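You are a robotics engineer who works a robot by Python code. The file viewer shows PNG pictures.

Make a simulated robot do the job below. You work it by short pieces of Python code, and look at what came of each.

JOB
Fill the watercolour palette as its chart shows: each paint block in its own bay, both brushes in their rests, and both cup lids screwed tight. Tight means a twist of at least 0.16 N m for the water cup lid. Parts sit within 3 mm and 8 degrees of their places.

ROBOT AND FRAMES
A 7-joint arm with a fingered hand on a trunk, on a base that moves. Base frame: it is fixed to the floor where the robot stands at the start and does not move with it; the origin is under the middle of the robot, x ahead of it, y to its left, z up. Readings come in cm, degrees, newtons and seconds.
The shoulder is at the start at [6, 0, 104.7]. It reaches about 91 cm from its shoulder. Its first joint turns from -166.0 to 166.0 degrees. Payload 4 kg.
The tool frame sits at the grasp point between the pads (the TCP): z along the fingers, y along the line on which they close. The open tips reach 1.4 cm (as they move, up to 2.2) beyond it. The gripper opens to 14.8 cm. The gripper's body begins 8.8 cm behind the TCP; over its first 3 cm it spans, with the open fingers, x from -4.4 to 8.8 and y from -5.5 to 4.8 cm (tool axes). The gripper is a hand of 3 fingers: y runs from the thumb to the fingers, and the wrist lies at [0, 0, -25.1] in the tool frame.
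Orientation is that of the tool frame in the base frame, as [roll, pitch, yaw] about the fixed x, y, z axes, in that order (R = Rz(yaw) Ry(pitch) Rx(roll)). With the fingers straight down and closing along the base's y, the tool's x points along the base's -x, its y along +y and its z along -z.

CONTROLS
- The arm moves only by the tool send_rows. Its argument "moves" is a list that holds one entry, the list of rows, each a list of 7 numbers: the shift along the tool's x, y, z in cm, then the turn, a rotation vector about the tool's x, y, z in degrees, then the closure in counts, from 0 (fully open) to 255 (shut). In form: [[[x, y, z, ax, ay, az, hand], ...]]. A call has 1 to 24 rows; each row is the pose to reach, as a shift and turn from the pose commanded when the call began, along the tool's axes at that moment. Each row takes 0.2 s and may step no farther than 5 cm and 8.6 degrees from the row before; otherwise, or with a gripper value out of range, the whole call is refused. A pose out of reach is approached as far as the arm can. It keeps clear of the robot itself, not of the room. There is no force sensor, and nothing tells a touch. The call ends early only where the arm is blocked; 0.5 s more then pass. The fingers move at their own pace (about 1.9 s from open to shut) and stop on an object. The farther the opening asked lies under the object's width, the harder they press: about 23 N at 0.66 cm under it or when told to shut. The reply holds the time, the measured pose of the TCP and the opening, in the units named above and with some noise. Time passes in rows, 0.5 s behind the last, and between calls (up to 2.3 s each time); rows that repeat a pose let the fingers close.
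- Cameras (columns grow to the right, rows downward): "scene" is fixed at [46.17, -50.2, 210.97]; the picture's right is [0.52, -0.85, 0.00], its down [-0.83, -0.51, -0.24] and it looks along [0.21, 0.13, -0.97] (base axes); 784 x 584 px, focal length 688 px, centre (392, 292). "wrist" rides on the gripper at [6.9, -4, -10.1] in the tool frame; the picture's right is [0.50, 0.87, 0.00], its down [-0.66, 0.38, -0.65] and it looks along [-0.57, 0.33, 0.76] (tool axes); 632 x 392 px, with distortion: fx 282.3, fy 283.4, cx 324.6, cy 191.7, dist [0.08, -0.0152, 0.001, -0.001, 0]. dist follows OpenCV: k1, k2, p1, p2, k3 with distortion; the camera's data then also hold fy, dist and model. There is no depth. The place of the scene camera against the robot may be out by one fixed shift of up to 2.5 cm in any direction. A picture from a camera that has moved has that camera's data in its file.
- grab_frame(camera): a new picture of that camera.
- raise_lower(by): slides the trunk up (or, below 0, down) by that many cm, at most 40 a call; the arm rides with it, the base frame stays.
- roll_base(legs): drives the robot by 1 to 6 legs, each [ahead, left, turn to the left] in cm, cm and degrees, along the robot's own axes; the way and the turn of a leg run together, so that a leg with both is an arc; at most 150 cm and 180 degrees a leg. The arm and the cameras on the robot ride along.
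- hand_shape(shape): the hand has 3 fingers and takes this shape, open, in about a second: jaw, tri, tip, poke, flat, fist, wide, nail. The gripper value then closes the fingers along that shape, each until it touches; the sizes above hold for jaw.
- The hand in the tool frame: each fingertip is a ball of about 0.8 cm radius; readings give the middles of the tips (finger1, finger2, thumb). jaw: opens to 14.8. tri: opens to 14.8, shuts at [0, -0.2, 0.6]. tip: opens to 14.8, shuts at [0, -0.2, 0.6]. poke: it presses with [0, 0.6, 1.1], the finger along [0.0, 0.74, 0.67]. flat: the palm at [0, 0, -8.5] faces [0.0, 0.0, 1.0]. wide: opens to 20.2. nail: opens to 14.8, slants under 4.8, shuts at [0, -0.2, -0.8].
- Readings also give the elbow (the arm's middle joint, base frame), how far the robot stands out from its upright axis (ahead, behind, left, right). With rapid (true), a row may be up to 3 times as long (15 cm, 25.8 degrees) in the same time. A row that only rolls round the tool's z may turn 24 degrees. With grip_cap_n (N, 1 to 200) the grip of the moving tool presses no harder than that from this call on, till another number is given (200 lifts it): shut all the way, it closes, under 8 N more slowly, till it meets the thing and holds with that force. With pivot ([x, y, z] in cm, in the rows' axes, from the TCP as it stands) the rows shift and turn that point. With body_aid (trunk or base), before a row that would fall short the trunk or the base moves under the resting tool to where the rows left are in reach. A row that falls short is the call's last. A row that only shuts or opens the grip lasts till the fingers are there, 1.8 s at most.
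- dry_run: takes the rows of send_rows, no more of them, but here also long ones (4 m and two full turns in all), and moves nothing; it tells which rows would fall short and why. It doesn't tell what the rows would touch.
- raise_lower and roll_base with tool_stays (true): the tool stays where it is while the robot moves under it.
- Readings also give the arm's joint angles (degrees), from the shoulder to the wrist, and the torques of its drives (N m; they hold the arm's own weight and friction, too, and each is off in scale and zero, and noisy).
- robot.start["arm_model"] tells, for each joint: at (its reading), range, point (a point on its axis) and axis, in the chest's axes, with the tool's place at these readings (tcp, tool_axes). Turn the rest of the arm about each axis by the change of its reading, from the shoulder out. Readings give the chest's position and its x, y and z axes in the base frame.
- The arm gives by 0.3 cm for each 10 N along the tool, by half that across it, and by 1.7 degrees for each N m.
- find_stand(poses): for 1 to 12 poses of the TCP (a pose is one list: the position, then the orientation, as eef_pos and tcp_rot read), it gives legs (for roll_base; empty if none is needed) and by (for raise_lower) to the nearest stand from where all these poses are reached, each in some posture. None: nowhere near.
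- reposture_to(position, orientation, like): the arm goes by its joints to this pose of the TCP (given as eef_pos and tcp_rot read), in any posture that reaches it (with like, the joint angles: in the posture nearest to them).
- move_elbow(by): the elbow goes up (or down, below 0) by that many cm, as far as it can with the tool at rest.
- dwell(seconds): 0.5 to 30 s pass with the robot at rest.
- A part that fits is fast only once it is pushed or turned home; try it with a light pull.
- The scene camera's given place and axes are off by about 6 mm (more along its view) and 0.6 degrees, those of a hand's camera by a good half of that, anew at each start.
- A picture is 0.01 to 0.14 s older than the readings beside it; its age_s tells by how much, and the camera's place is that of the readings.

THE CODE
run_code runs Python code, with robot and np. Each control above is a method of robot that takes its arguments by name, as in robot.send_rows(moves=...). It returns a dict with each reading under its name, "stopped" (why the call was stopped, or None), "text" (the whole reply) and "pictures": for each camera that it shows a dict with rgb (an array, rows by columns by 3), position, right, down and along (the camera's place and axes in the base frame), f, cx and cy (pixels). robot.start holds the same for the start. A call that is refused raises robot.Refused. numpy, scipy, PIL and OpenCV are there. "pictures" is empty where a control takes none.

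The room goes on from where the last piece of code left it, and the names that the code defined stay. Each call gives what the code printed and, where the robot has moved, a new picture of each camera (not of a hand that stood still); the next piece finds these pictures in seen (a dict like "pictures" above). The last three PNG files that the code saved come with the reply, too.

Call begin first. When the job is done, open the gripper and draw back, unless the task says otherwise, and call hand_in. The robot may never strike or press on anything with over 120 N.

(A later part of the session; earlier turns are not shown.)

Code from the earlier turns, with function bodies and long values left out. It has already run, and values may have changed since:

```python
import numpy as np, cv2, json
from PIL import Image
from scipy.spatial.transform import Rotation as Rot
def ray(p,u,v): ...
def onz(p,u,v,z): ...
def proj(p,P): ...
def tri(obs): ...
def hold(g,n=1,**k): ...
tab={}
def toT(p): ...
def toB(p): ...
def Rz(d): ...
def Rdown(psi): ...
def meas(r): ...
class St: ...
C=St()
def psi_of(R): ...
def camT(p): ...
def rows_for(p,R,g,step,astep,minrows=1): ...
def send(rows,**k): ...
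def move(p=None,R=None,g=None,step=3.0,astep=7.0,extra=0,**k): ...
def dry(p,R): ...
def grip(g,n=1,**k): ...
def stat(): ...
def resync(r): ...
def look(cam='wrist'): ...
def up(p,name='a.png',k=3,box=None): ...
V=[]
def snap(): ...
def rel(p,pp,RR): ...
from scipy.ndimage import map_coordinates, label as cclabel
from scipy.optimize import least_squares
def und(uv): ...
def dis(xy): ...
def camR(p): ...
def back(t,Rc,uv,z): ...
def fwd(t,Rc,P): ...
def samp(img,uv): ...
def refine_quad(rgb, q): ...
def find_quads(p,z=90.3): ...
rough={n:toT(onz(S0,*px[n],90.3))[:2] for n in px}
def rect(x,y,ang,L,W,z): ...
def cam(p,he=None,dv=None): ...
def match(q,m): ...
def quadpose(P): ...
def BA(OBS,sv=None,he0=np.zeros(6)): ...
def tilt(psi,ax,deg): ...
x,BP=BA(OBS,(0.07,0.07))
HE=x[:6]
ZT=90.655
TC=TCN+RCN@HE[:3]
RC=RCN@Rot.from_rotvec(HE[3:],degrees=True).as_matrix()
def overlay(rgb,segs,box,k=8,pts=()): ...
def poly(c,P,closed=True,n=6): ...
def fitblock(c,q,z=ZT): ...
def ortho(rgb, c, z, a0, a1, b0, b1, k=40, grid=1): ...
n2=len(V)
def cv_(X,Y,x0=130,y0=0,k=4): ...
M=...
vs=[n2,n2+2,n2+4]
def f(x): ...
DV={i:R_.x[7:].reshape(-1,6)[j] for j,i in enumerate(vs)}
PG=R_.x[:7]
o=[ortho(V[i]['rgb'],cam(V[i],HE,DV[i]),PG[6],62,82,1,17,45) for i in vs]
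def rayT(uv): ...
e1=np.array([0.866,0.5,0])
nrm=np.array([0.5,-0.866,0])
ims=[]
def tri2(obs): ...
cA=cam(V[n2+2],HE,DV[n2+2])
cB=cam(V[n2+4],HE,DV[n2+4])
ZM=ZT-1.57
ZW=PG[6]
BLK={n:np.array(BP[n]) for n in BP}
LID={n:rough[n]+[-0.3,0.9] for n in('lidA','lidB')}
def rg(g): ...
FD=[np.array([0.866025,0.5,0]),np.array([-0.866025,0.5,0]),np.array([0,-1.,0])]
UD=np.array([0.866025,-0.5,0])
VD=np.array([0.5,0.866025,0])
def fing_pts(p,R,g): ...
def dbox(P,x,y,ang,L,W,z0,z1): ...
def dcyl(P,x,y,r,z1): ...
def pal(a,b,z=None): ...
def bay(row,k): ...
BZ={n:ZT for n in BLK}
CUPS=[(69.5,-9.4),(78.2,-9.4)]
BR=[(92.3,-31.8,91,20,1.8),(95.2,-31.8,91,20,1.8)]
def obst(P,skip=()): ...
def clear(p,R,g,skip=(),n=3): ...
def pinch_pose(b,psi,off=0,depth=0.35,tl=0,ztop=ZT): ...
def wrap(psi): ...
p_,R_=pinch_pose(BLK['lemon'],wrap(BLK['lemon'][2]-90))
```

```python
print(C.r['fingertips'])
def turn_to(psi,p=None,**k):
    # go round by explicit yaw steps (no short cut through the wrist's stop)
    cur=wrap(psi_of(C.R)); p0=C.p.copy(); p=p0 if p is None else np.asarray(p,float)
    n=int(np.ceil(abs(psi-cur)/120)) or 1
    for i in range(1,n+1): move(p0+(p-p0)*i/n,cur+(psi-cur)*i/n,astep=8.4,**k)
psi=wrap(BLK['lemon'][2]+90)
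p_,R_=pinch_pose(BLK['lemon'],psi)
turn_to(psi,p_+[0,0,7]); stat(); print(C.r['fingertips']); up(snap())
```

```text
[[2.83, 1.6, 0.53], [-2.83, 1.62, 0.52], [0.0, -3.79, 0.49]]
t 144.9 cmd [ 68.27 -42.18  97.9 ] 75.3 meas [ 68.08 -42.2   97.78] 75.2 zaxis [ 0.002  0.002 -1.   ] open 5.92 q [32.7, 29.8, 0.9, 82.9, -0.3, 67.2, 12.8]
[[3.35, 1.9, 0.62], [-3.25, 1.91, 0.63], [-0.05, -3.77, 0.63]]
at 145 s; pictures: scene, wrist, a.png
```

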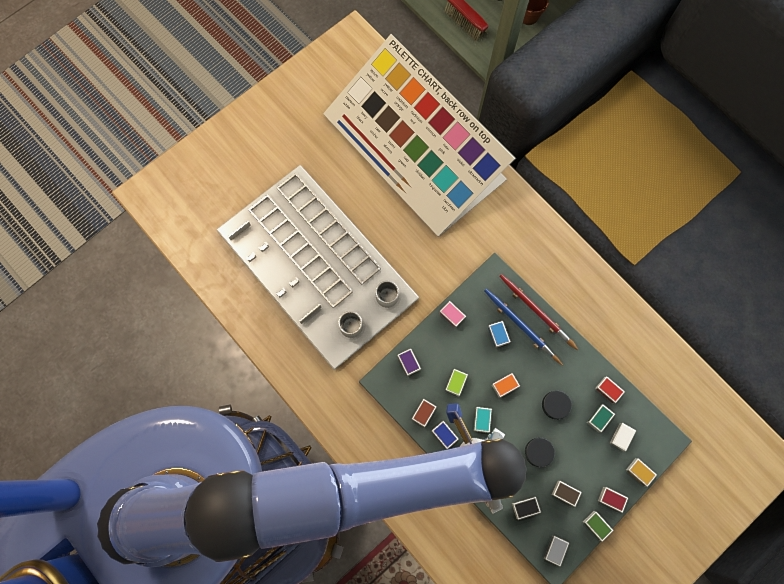

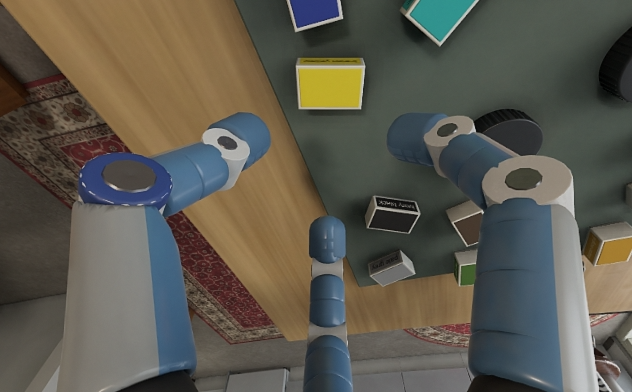

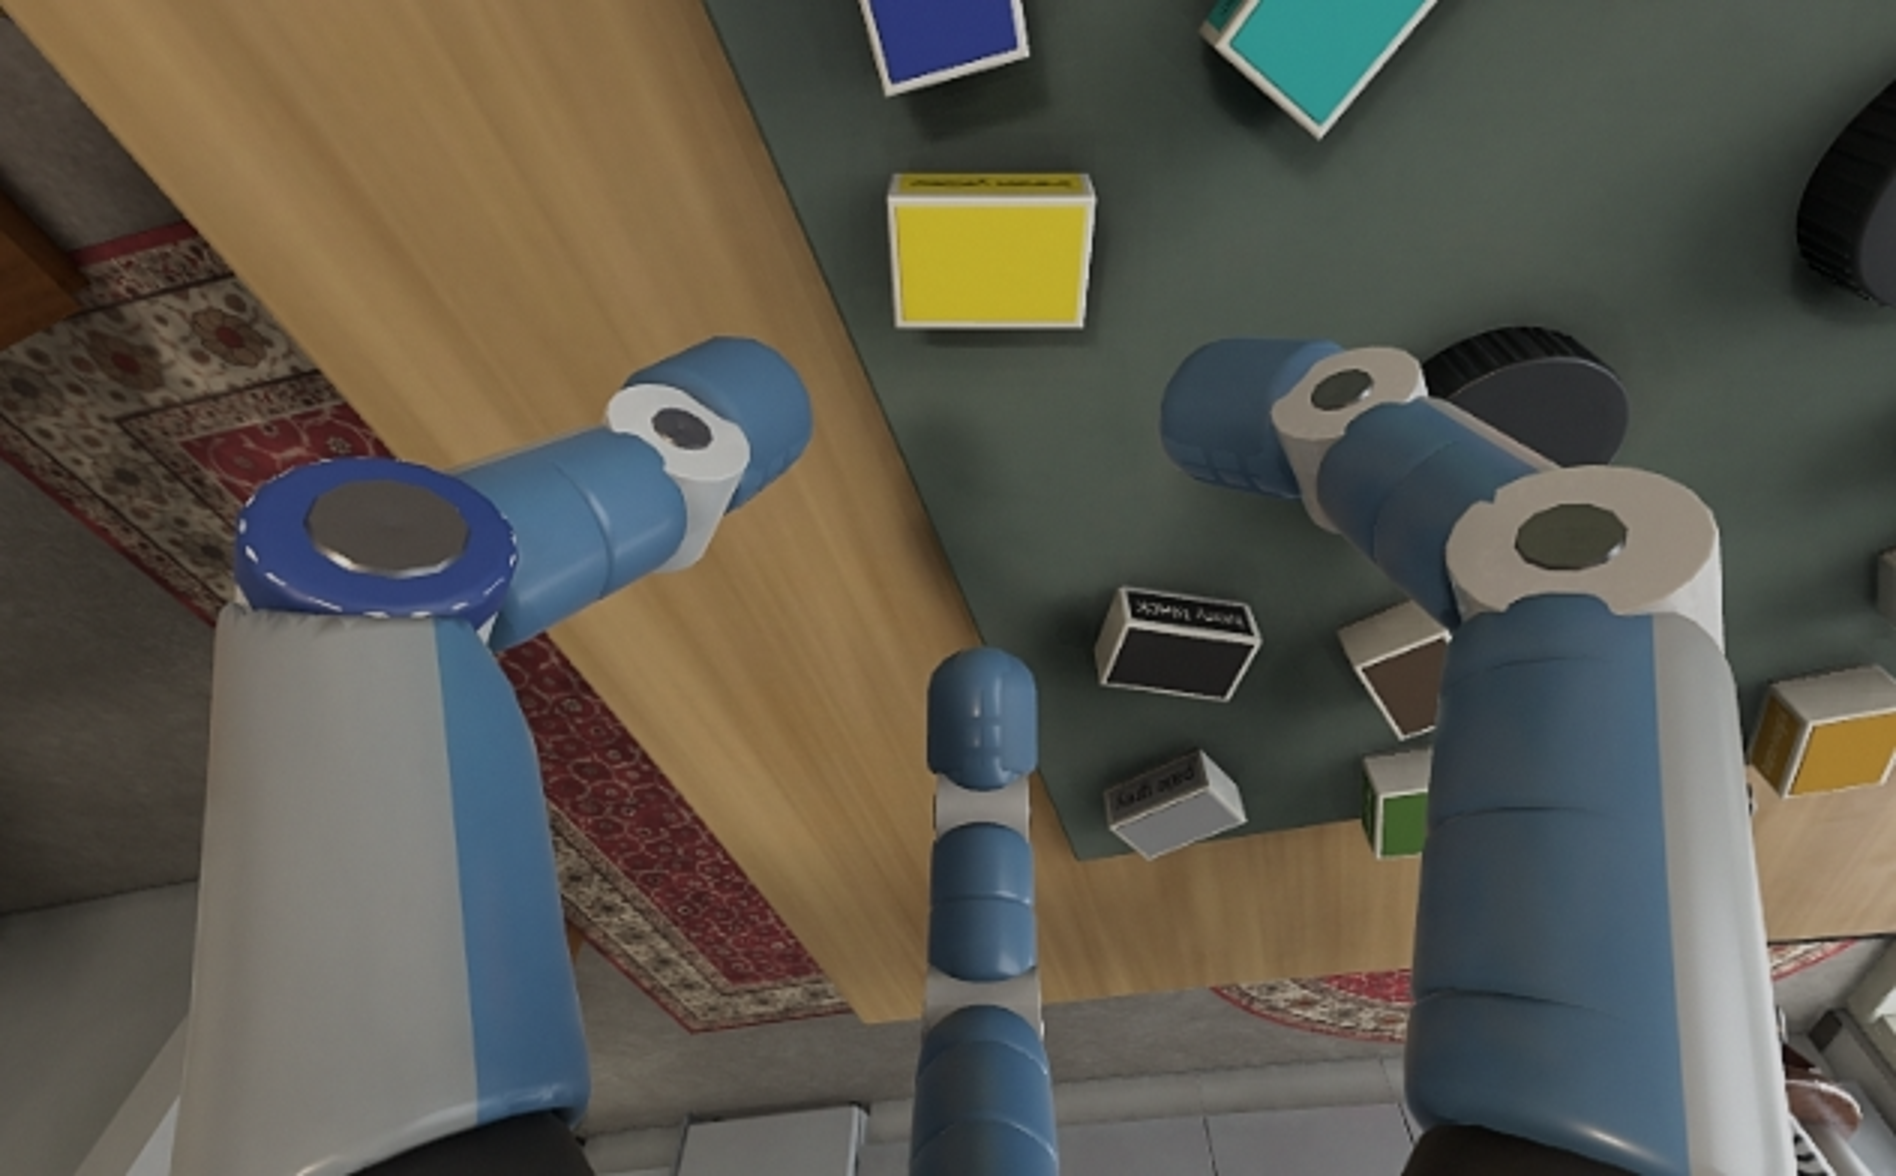

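```python
HB=np.c_[UD,-VD,[0,0,-1.]]   # hand frame: u (to the camera), v, up ; columns in tool axes
print(np.linalg.det(HB))
TCH=HB.T@TC; RCH=HB.T@RC     # camera in the hand frame (origin TCP, z up)
def blockpts(x,L=3.724,W=2.311,dz=0):
    # x: u,v,z,rx,ry,rz (deg) in hand frame; long axis along v
    P=np.array([[W/2,L/2,dz],[-W/2,L/2,dz],[-W/2,-L/2,dz],[W/2,-L/2,dz]])
    return x[:3]+Rot.from_rotvec(x[3:6],degrees=True).apply(P)
def fit6(q,x0,sig=3.0):
    qq=match(q,fwd(TCH,RCH,blockpts(x0)))
    def f(x):
        m=fwd(TCH,RCH,blockpts(x)); d=m-m.mean(0); d/=np.linalg.norm(d,axis=1)[:,None]
        return np.r_[(m-0.315*d-qq).ravel()/0.1,(x[3:5]-x0[3:5])/sig]
    R=least_squares(f,x0); return R.x,R.fun[:8].std()*0.1
def seeH(x0,sig=3.0,n=2):
    xs=[]
    for it in range(n):
        p=look(); fake=dict(rgb=p['rgb'],position=TCH,right=RCH[:,0],down=RCH[:,1],along=RCH[:,2])
        ds=[d for d in find_quads(fake,x0[2]) if np.linalg.norm(d['c']-x0[:2])<1.5]
        if ds: q=ds[0]['q']
        else:
            q=fwd(TCH,RCH,blockpts(x0))
            for _ in range(3):
                q=refine_quad(p['rgb'],q)
                if q is None: break
            if q is None: continue
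        x,e=fit6(q,x0,sig); xs.append(np.r_[x,e])
    C.img=p
    if not xs: return None
    return np.mean(xs,0)
def HR(): return C.R@HB
x=seeH(np.array([1.615,0,-7.25,0,0,0]),0.2); print(x.round(3))
def align(x,want,dyaw=True):
    # move the hand so that the seen block lands at 'want' (u,v,z) with zero yaw
    H=HR(); P=C.p+H@x[:3]; Rn=Rz(x[5])@C.R if dyaw else C.R
    return P-(Rn@HB)@np.array(want),Rn
move(*align(x,[1.615,0,-2.2]),step=2); x=seeH(np.array([1.615,0,-2.2,0,0,0]),0.2); print(x.round(3),C.r['fingertips'])
move(*align(x,[1.615,0,-0.25]),step=0.7); x=seeH(np.array([1.615,0,-0.25,0,0,0]),0.2); print(x.round(3),C.r['fingertips']); stat()
up(C.img,'a.png',5,(170,60,480,280))
```

```text
0.9999993006250001
[ 1.587 -0.132 -7.226  0.083  0.018  0.152  0.091]
Traceback (most recent call last):
  File "code21", line 37, in <module>
    move(*align(x,[1.615,0,-2.2]),step=2); x=seeH(np.array([1.615,0,-2.2,0,0,0]),0.2); print(x.round(3),C.r['fingertips'])
                                                                                             ^^^^^^^
AttributeError: 'NoneType' object has no attribute 'round'
at 146 s; pictures: scene, wrist
```

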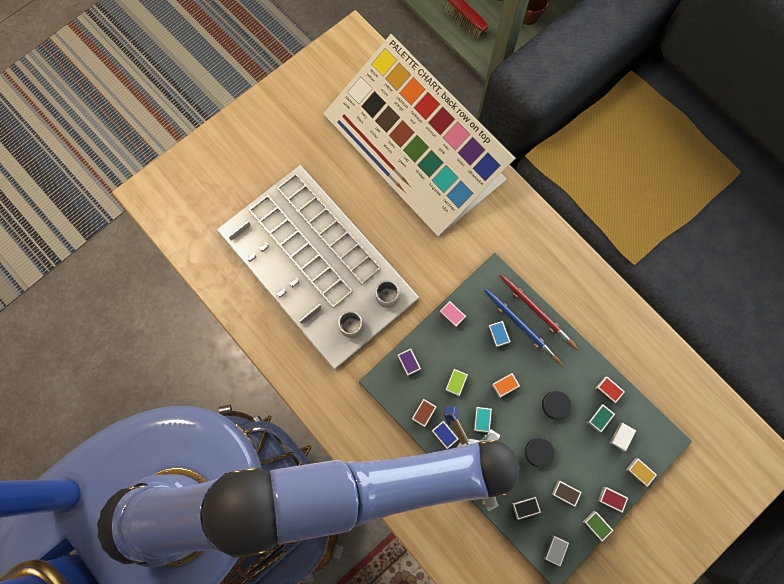

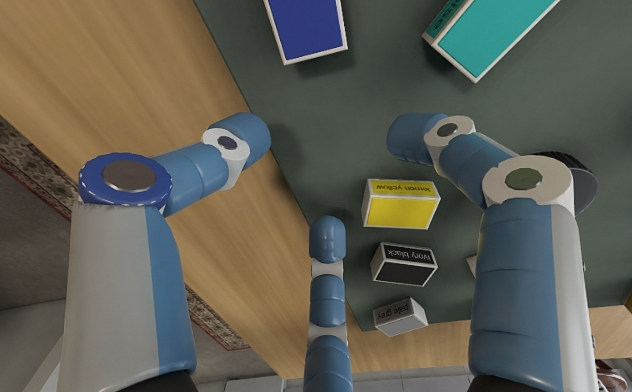

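```python
stat(); print(C.r['text']); print(C.R, HB, HR()); print(p_)
```

```text
t 145.9 cmd [ 68.4  -42.24  92.88] 75.4 meas [ 68.2  -42.18  92.6 ] 75.2 zaxis [ 0.001  0.001 -1.   ] open 5.92 q [32.4, 33.1, 0.7, 87.2, -0.2, 59.8, 12.6]
clock: 145.9
eef_pos: [52.36, -60.74, 92.6]
tcp_rot: [180.0, -0.1, 27.7]
opening: 5.92
shape: jaw
fingertips: [[3.35, 1.9, 0.62], [-3.25, 1.91, 0.63], [-0.05, -3.77, 0.63]]
joint angles: [32.4, 33.1, 0.7, 87.2, -0.2, 59.8, 12.6]
joint torques: [0.49, -11.31, 0.45, -5.83, -0.01, -0.04, -0.08]
elbow: [32.94, -38.29, 131.13]
joints allow a turn about the tool's z of: [200.0, -220.0]
trunk travel left (down, up): [-48.2, 10.8]
robot x, y, heading: [13.77, -19.69, -17.7]
stands out: [56.8, 32.3, 32.5, 34.4]
chest position: [13.54, -19.72, 104.6]
chest axes: [[0.952, -0.3062, 0.0001], [0.3062, 0.952, 0.0], [0.0, 0.0, 1.0]]
[[ 7.02053589e-01  7.12124117e-01  1.90177092e-17]
 [ 7.12124117e-01 -7.02053589e-01  2.23318877e-17]
 [-2.06318498e-18 -2.93376766e-17 -1.00000000e+00]] [[ 0.866025 -0.5       0.      ]
 [-0.5      -0.866025  0.      ]
 [ 0.       -0.       -1.      ]] [[ 2.51933901e-01 -9.67744083e-01 -1.90177092e-17]
 [ 9.67744083e-01  2.51933901e-01 -2.23318877e-17]
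 [ 1.28820685e-17  2.64387538e-17  1.00000000e+00]]
[ 68.27097964 -42.1816651   90.905     ]
at 146 s; pictures: none, as the robot has not moved
```

```python
p=look(); c=cam(p)
print(c[0])
for d in find_quads(p):
    b,e=fitblock(c,d['q']); print(d['col'].round(),b.round(2),round(e,2))
print(back(*c,[(400,212),(403,272),(285,62),(473,80)],ZT).round(2))
print({n:BLK[n].round(2) for n in('lemon','black','ultra','turq')})
up(p,'a.png',3)
sc=look('scene'); up(sc,'b.png',6,(400,380,600,560))
```

```text
[ 70.21366128 -34.28304573 102.54066537]
[183. 163.  38.] [ 71.52 -46.87 -17.51] 0.32
[36. 34. 33.] [ 71.29 -53.21 -24.84] 0.1
[[ 71.55 -46.82  90.66]
 [ 71.25 -53.    90.66]
 [ 67.79 -37.31  90.66]
 [ 74.96 -39.91  90.66]]
{'lemon': array([ 68.68, -40.62, -14.74]), 'black': array([ 71.22, -53.25, -25.08]), 'ultra': array([ 68.94, -35.32,  88.82]), 'turq': array([ 75.63, -37.69,  41.86])}
at 146 s; pictures: a.png, b.png
```

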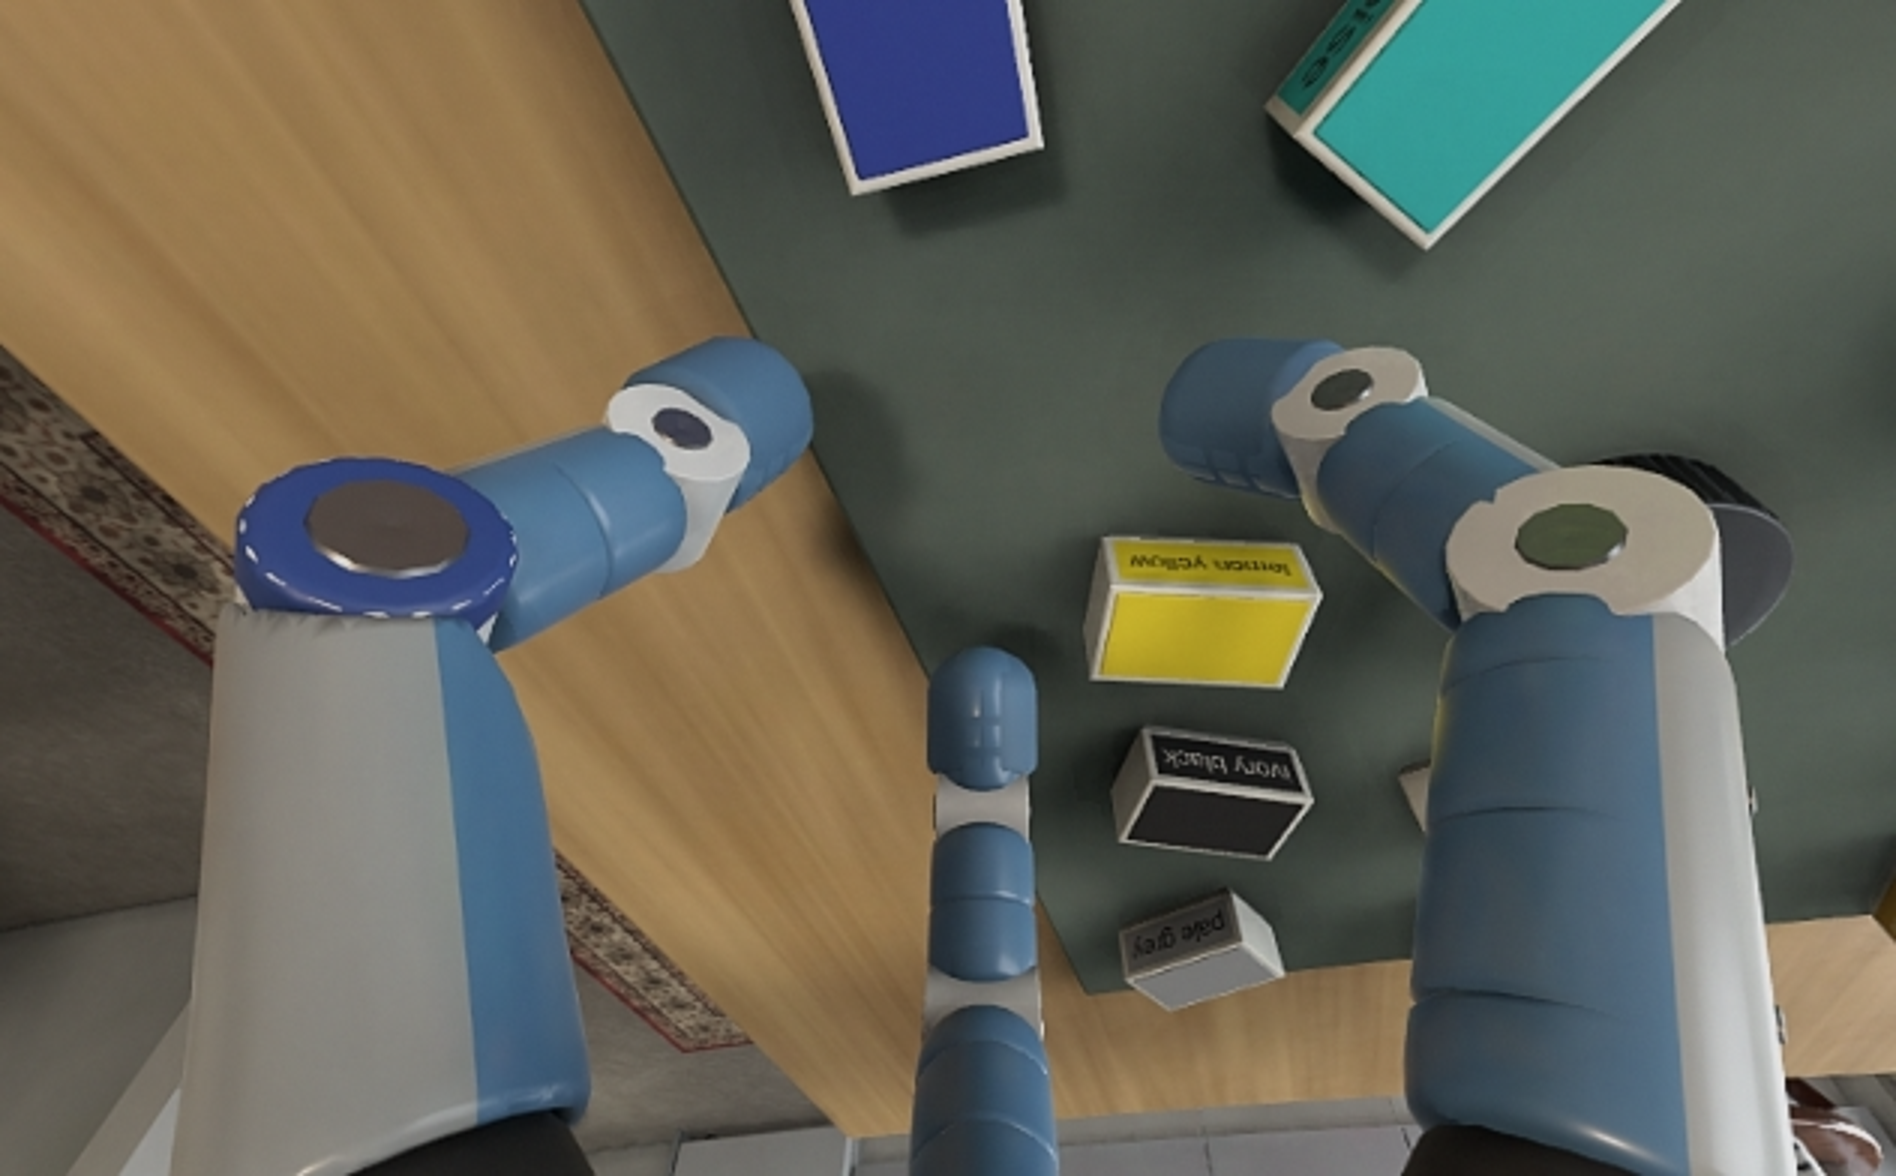

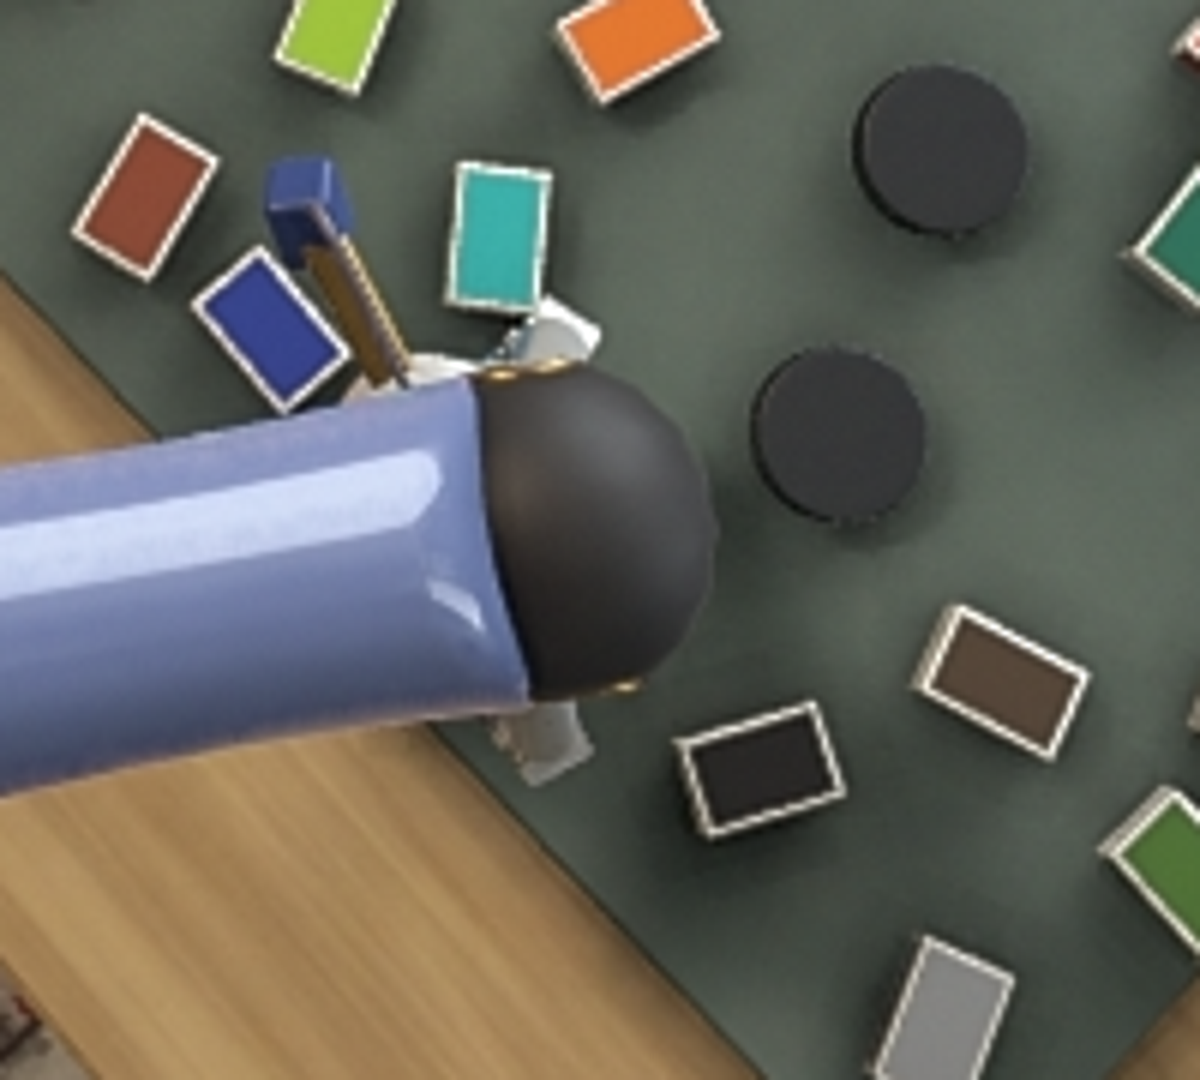

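```python
BLK['lemon']=np.array([71.52,-46.87,-17.51])
HB=Rot.from_matrix(HB).as_matrix()
move(C.p+[0,0,6],step=2)
psi=wrap(BLK['lemon'][2]-90); p_,R_=pinch_pose(BLK['lemon'],psi); print(clear(p_,R_,152,('lemon',)))
print(dry(p_,R_))
turn_to(psi,p_+[0,0,7]); stat()
x=seeH(np.array([1.615,0,-7.25,0,0,0]),0.2); print(x.round(3))
move(*align(x,[1.615,0,-4]),step=1); x=seeH(np.array([1.615,0,-4,0,0,0]),0.2); print(x.round(3),C.r['fingertips'])
move(*align(x,[1.615,0,-2.2]),step=0.7); x=seeH(np.array([1.615,0,-2.2,0,0,0]),0.2); print(x.round(3),C.r['fingertips']); stat()
```

```text
[(0.42, 'mat'), (0.72, 'lidB'), (0.88, 'turq')]
every row is in reach
fingertips at the last pose, as now bent (base frame): [[51.2, -64.5, 90.2], [57.1, -61.7, 90.2], [56.6, -68.2, 90.2]]
t 152.3 cmd [ 72.01 -45.33  97.9 ] -107.5 meas [ 71.91 -45.28  97.79] -107.3 zaxis [-0.005  0.    -1.   ] open 5.92 q [53.0, 43.6, 37.6, 67.6, -25.6, 77.0, -150.5]
[ 1.688  0.073 -7.215  0.01   0.285  0.078  0.15 ]
[ 1.694  0.029 -3.886  0.337  0.104 -0.179  0.144] [[3.35, 1.9, 0.62], [-3.25, 1.91, 0.63], [-0.05, -3.77, 0.63]]
Traceback (most recent call last):
  File "code24", line 10, in <module>
    move(*align(x,[1.615,0,-2.2]),step=0.7); x=seeH(np.array([1.615,0,-2.2,0,0,0]),0.2); print(x.round(3),C.r['fingertips']); stat()
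                                                                                               ^^^^^^^
AttributeError: 'NoneType' object has no attribute 'round'
at 154 s; pictures: scene, wrist
```

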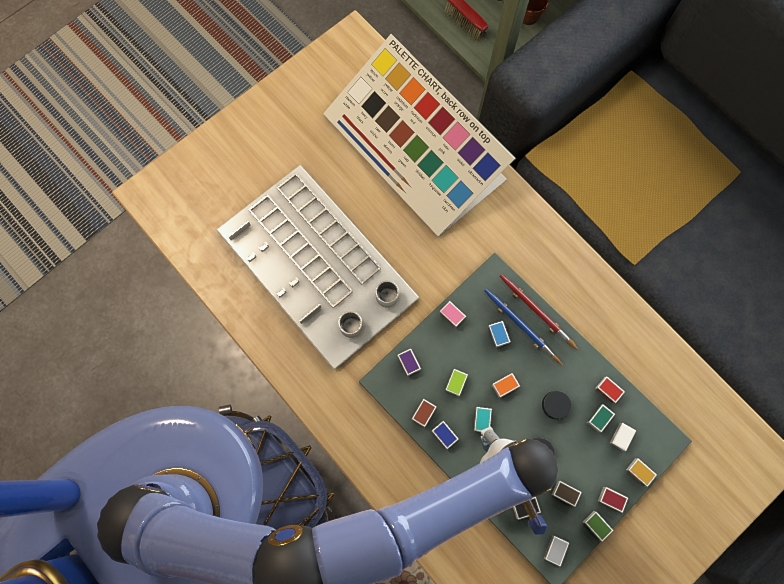

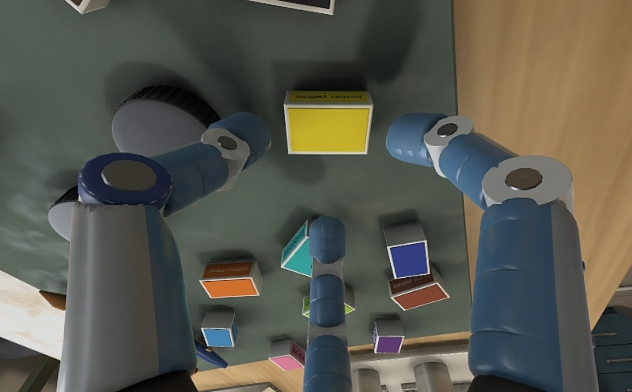

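```python
x0=np.array([1.615,0,-2.2,0,0,0]); p=look()
segs=[(poly((TCH,RCH),blockpts(x0)),'red'),(poly((TCH,RCH),blockpts(x0,4,2.6,-0.0)),'blue'),(poly((TCH,RCH),blockpts(x0,4,2.6,-1.57)),'cyan')]
overlay(p['rgb'],segs,(265,75,395,170),12).save('a.png')
print(p['rgb'][85:115,330]); print(p['rgb'][146:160,330]); print(p['rgb'][130,280:295])
```

```text
[[ 10  13   8]
 [ 10  12   8]
 [ 10  11   8]
 [  8   9   7]
 [  8   9   5]
 [  9   9   1]
 [ 46  45  24]
 [ 60  56  20]
 [ 62  57  12]
 [ 64  59  11]
 [ 64  59  12]
 [ 64  58  13]
 [ 68  63  15]
 [ 73  67  16]
 [ 73  67  14]
 [ 69  64  13]
 [ 69  64  24]
 [ 71  69  44]
 [ 69  68  55]
 [ 89  88  79]
 [136 133 124]
 [165 161 146]
 [170 163 130]
 [ 98  87  22]
 [157 141  45]
 [169 151  40]
 [171 151  36]
 [171 152  36]
 [171 151  35]
 [172 153  35]]
[[181 162  39]
 [179 160  37]
 [179 161  37]
 [180 162  41]
 [175 159  50]
 [183 171  95]
 [190 183 147]
 [190 187 173]
 [105 107  98]
 [ 61  65  57]
 [ 66  72  64]
 [ 67  74  65]
 [ 67  74  65]
 [ 68  75  66]]
[[ 43  47  41]
 [ 43  48  43]
 [ 43  47  42]
 [ 45  49  44]
 [ 43  48  43]
 [ 48  53  47]
 [146 148 142]
 [181 179 168]
 [167 161 135]
 [176 166 108]
 [167 152  60]
 [168 150  40]
 [171 152  37]
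 [171 152  35]
 [172 153  36]]
at 154 s; pictures: a.png
```

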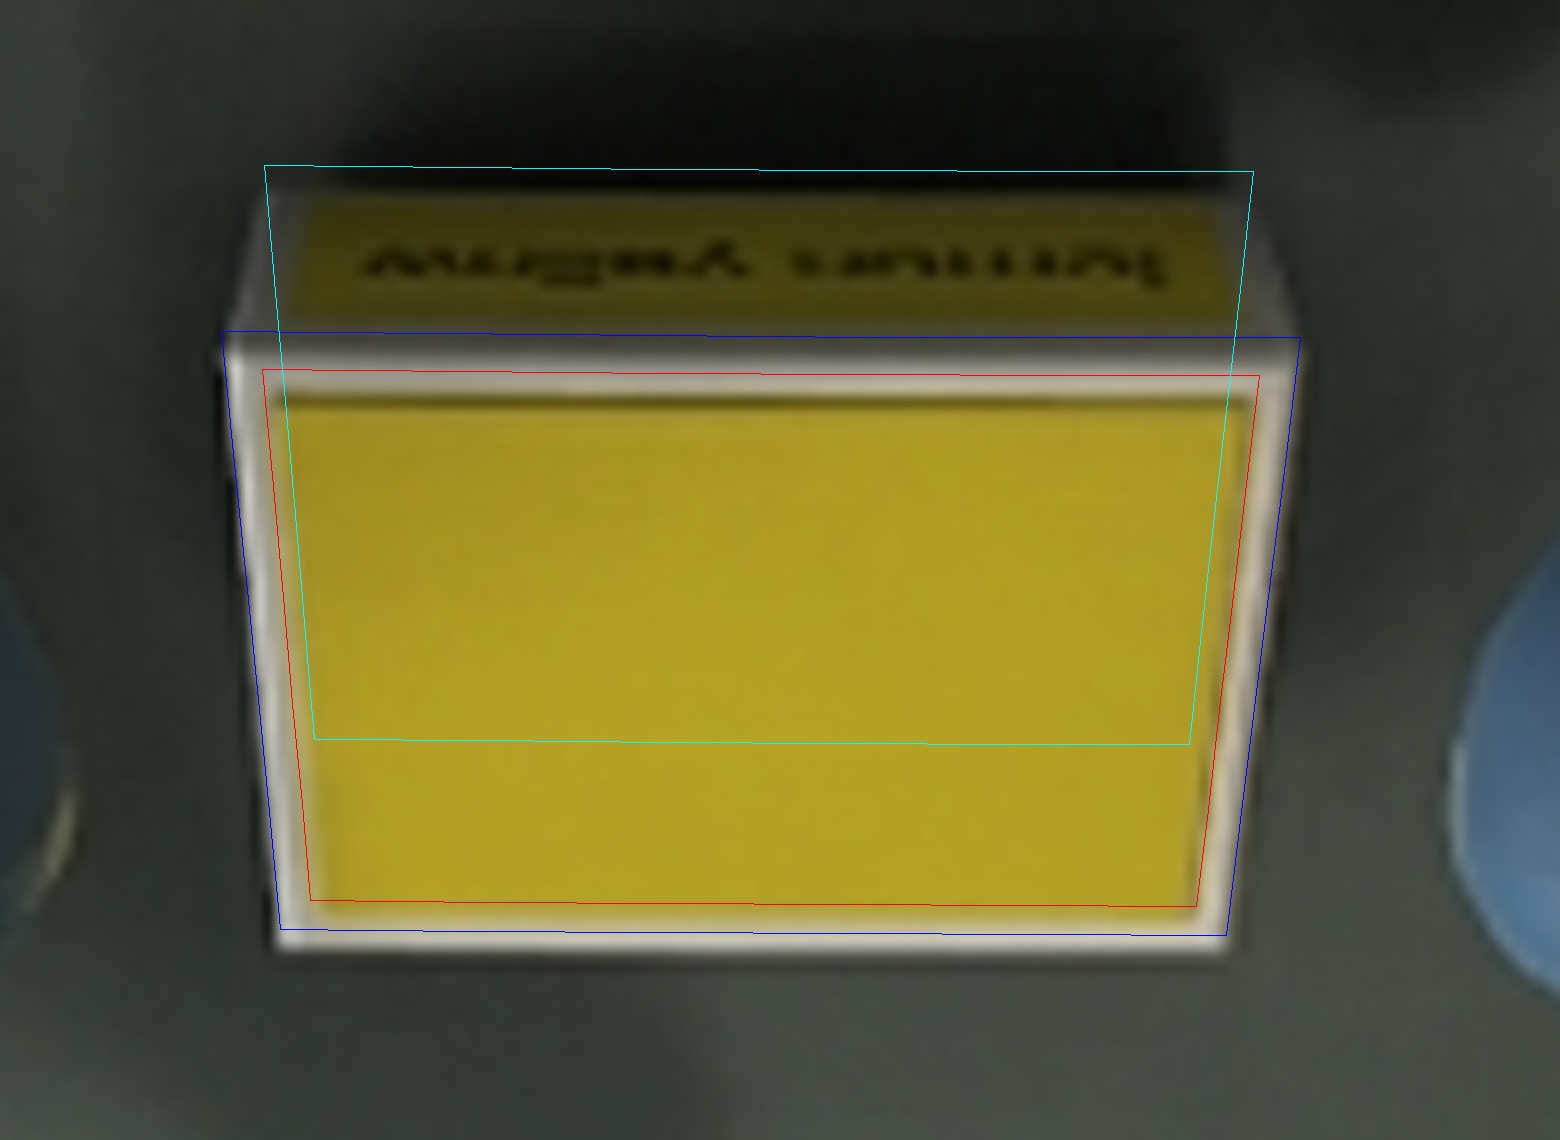

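```python
def chans(rgb):
    f=rgb.astype(np.float32); return dict(y=f@np.array([.299,.587,.114],np.float32), m=f.min(2)*.6+f.mean(2)*.4)
SS=np.arange(-16,16.01,0.25)
def seg_profiles(ch,c,segs,rng):
    # segs: list of (A,B,Pin,chan,pol,w); normal points away from Pin; pol=-1: gets darker outward
    ss=SS[np.abs(SS)<=rng+2]; out=[]
    for A,B,Pin,cn,pol,w in segs:
        t=np.linspace(0,1,9)[:,None]; uv=fwd(*c,np.vstack([A+(B-A)*t,Pin])); pin=uv[-1]; uv=uv[:-1]
        e=uv[-1]-uv[0]; e/=np.linalg.norm(e); n=np.array([e[1],-e[0]])
        if n@(uv[4]-pin)<0: n=-n
        G=uv[:,None,:]+ss[None,:,None]*n
        pr=map_coordinates(ch[cn],[G[...,1],G[...,0]],order=1,mode='nearest').mean(0)
        g=np.gradient(pr)*4; g=np.convolve(g,[1,2,3,2,1],'same')/9
        ok=(uv[:,0].min()>2)&(uv[:,0].max()<629)&(uv[:,1].min()>2)&(uv[:,1].max()<389)
        out.append((uv[4],n,(g*pol if pol else np.abs(g))*ok))
    return ss,out
def edgefit(rgb,model,x0,prior,rngs=(2.5,1.5,1.2),coarse=0,gmin=4,ret=False):
    # model(x)->(cam,segs)
    ch=chans(rgb); x=np.array(x0,float); shift=np.zeros(2)
    for it,rng in enumerate(rngs):
        c,segs=model(x); big=coarse*1.45 if(it==0 and coarse) else 0
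        ss,pr=seg_profiles(ch,c,segs,min(14,rng+big)); shift=np.zeros(2)
        if big:
            g1=np.arange(-coarse,coarse+.1,0.5); D=np.array([(i,j) for i in g1 for j in g1])
            sc=sum(sg[5]*np.interp(D@n,ss,np.minimum(np.maximum(g,0),25)) for (m,n,g),sg in zip(pr,segs)); shift=D[np.argmax(sc)]
        T=[]
        for j,(m,n,g) in enumerate(pr):
            s0=shift@n; idx=np.where(np.abs(ss-s0)<=rng)[0]
            if len(idx)<3: continue
            k=idx[np.argmax(g[idx])]
            if g[k]<gmin or k in(idx[0],idx[-1]): continue
            lo,hi=max(0,k-5),k+6; w=np.clip(g[lo:hi]-0.5*g[k],0,None)
            T.append((j,m+n*(w@ss[lo:hi])/w.sum(),n,segs[j][5]*min(1,g[k]/15)**.5))
        if len(T)<6: return None
        J=[t[0] for t in T]; Q=np.array([t[1] for t in T]); N=np.array([t[2] for t in T]); Wt=np.array([t[3] for t in T])
        def f(xx):
            c,sg=model(xx); uv=fwd(*c,np.array([(sg[j][0]+sg[j][1])/2 for j in J]))
            return np.r_[((uv-Q)*N).sum(1)*Wt/0.2,(xx-x0)/prior]
        R=least_squares(f,x,loss='soft_l1',f_scale=1.0); x=R.x
    res=R.fun[:len(T)]*0.2/Wt
    if ret: return x,res,J
    return x,float(np.median(np.abs(res))),len(T)/len(segs)
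def split(A,B,Pin,cn,pol,w,n,m=0.08):
    t=np.linspace(m,1-m,n+1); return [(A+(B-A)*t[i],A+(B-A)*t[i+1],Pin+(B-A)*((t[i]+t[i+1])/2-.5),cn,pol,w) for i in range(n)]
BD=dict(L=4.0,W=2.6,l=3.70,w=2.30,dz=-0.04,H=1.55)
def blockmodel(inner=1.0,outer=1.0):
    def model(x):
        segs=[]
        if outer:
            P=blockpts(x,BD['L'],BD['W'],BD['dz']); cc=P.mean(0)
            for i in range(4): segs+=split(P[i],P[(i+1)%4],cc,'y',-1,outer*(0.5 if i==3 else 1),4)
        if inner:
            P=blockpts(x,BD['l'],BD['w'],0); cc=P.mean(0)
            for i in range(4): segs+=split(P[i],P[(i+1)%4],cc,'m',1,inner*(0.5 if i==3 else 1),4)
        return (TCH,RCH),segs
    return model
def pri(t=0.3): return np.array([3,3,3,t,t,20.])
for mdl in(blockmodel(1,1),blockmodel(0,1),blockmodel(1,0)):
    x,res,J=edgefit(p['rgb'],mdl,x0,pri(),coarse=8,ret=True); print(x.round(3),res.round(2))
def seeH(x0,t=0.3,inner=0.6,outer=1,coarse=8,p=None):
    p=look() if p is None else p; C.img=p
    o=edgefit(p['rgb'],blockmodel(inner,outer),np.array(x0,float),pri(t),coarse=coarse)
    if o is None or o[1]>0.35 or o[2]<0.6: raise RuntimeError('block not seen well: %s'%(o,))
    return o[0]
print(seeH(x0).round(3),seeH(x0).round(3),seeH(x0,5).round(3))
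```

```text
[ 1.534 -0.008 -2.177  0.136 -0.006 -0.08 ] [-0.28 -0.25 -0.31 -0.36 -0.25 -0.23 -0.17 -0.09  0.3   0.14  0.09  0.18
  0.51  0.44  0.44  0.45  0.28  0.19  0.4   0.28  0.24  0.18  0.2   0.17
 -0.08 -0.17 -0.28 -0.19 -0.48 -0.41 -0.34 -0.26]
[ 1.525  0.004 -2.166  0.099 -0.156 -0.101] [ 0.01  0.03 -0.04 -0.09 -0.03 -0.01  0.07  0.16  0.09 -0.07 -0.06 -0.03
  0.15  0.09  0.11  0.12]
[ 1.541 -0.019 -2.189  0.014  0.075 -0.04 ] [ 0.   -0.08  0.13  0.02 -0.   -0.05 -0.03 -0.04  0.12  0.03 -0.08 -0.
 -0.2  -0.13 -0.07  0.02]
[ 1.532e+00 -2.000e-03 -2.167e+00  1.330e-01 -8.500e-02 -6.700e-02] [ 1.532e+00 -2.000e-03 -2.166e+00  1.410e-01 -9.200e-02 -7.700e-02] [ 1.534 -0.006 -2.16   0.937 -0.351 -0.348]
at 154 s; pictures: none, as the robot has not moved
```

```python
np.set_printoptions(suppress=True,linewidth=200)
x=seeH(x0)
move(*align(x,[1.615,0,-0.25]),step=0.7); x=seeH([1.615,0,-0.25,0,0,0]); print(x.round(3),C.r['fingertips'])
ims=[C.img['rgb']]
for g in(164,172,180):
    grip(g,2,grip_cap_n=8); x=seeH(x,3); print(g,x.round(3),C.r['fingertips'],C.r['opening']); ims.append(C.img['rgb'])
ims=[np.array(overlay(i,[],(190,80,470,270),3)) for i in ims]
Image.fromarray(np.vstack([np.hstack(ims[:2]),np.hstack(ims[2:4])])).save('a.png')
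```

```text
[ 1.59  -0.027 -0.269  0.153 -0.061 -0.065] [[3.35, 1.9, 0.62], [-3.25, 1.91, 0.63], [-0.05, -3.77, 0.63]]
164 [ 1.555  0.019 -0.31   0.319  0.3   -0.548] [[3.03, 1.72, 0.66], [-2.88, 1.67, 0.52], [-0.03, -3.44, 0.6]] 5.36
172 [ 1.405  0.008 -0.332  0.176 -0.044 -1.344] [[2.64, 1.57, 0.66], [-2.21, 1.24, 0.49], [0.01, -3.17, 0.58]] 4.45
180 [ 1.337 -0.041 -0.35   0.088  0.518 -1.539] [[2.41, 1.62, 0.58], [-1.93, 1.16, 0.38], [0.02, -2.93, 0.67]] 4.34
at 159 s; pictures: scene, wrist, a.png
```

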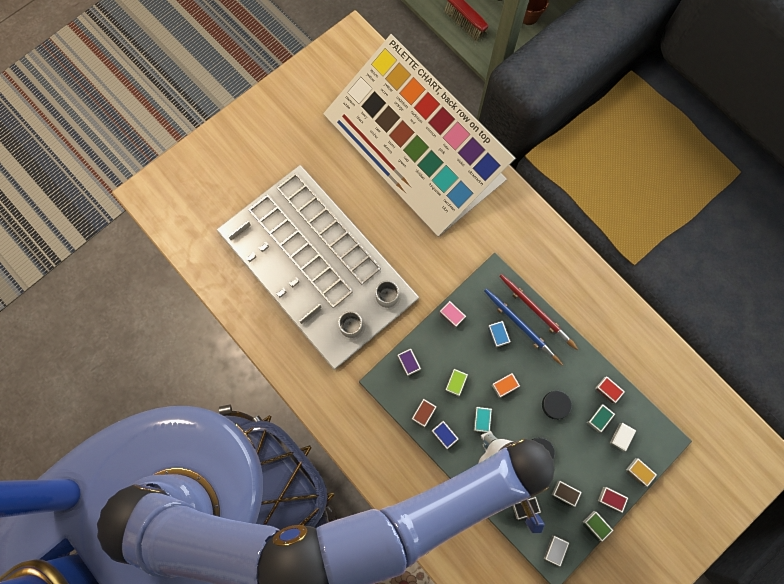

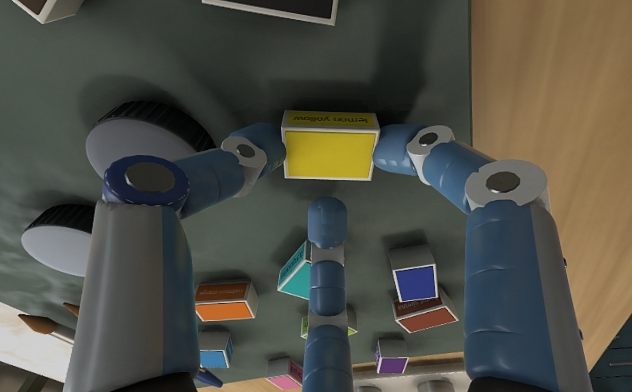

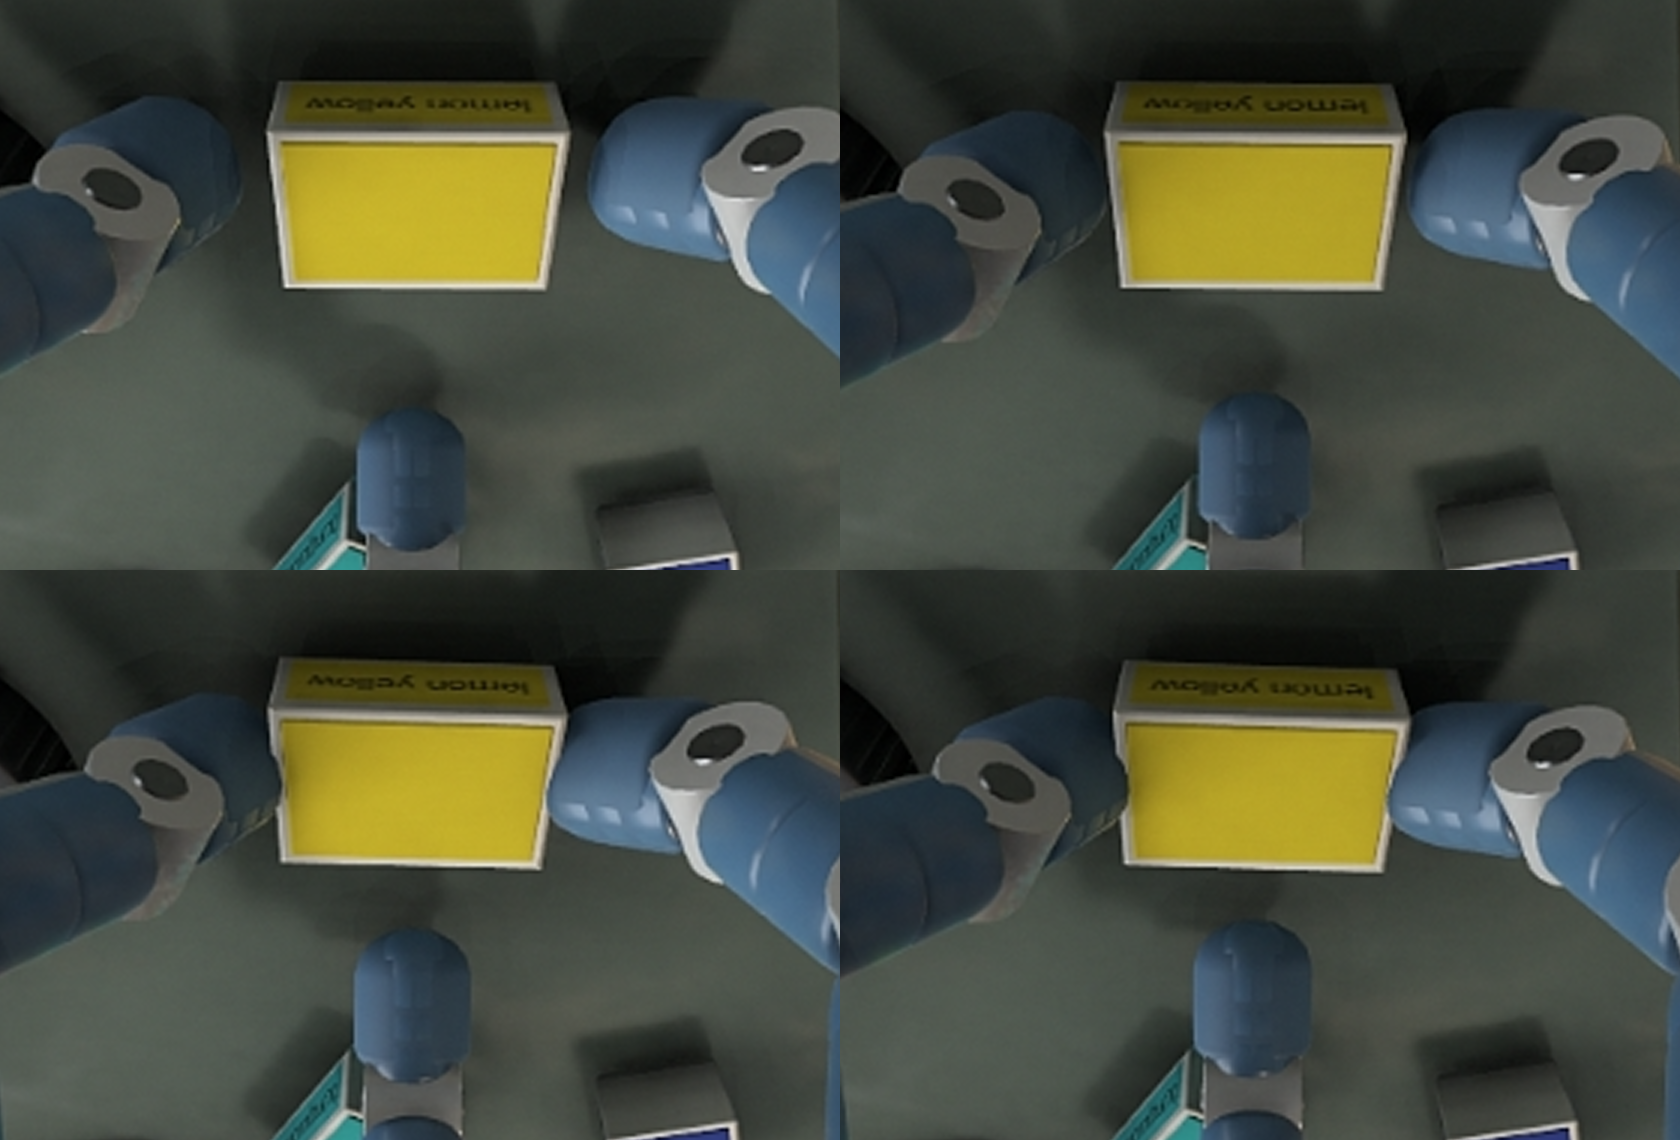

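```python
move(C.p+[0,0,0.5],step=0.25); x=seeH(x,3); print(x.round(3),C.r['fingertips'],C.r['opening'])
move(C.p+[0,0,2.5],step=0.8); x=seeH(x,3); print(x.round(3),C.r['fingertips'],C.r['opening'])
C.r=robot.dwell(seconds=3); x=seeH(x,3); print(x.round(3),C.r['fingertips'],C.r['opening'])
move(C.p+[0,0,3],step=1.5); x=seeH(x,3); print(x.round(3),C.r['fingertips'],C.r['opening'])
def showH(x,p=None,name='a.png',box=(250,80,410,215),k=10,extra=()):
    p=C.img if p is None else p; c=(TCH,RCH)
    segs=[(poly(c,blockpts(x,4,2.6,BD['dz'])),'blue'),(poly(c,blockpts(x,4,2.6,-BD['H'])),'cyan')]+list(extra)
    im=overlay(p['rgb'],segs,box,k); im.save(name); return im
showH(x)
```

```text
[ 1.471 -0.031 -0.359  0.548 -0.585  0.031] [[2.69, 1.51, 0.61], [-2.38, 1.36, 0.4], [0.04, -3.06, 0.61]] 4.6
[ 1.428 -0.015 -0.379  0.511 -1.547 -0.667] [[2.59, 1.44, 0.52], [-2.31, 1.43, 0.49], [0.04, -3.06, 0.61]] 4.44
[ 1.404 -0.034 -0.431  0.298 -1.872 -0.258] [[2.55, 1.59, 0.52], [-2.31, 1.43, 0.49], [-0.06, -2.96, 0.6]] 4.37
[ 1.263 -0.036 -0.39   0.315 -1.455 -3.392] [[2.41, 1.59, 0.68], [-1.98, 0.98, 0.41], [-0.06, -2.96, 0.6]] 4.17
at 165 s; pictures: scene, wrist, a.png
```

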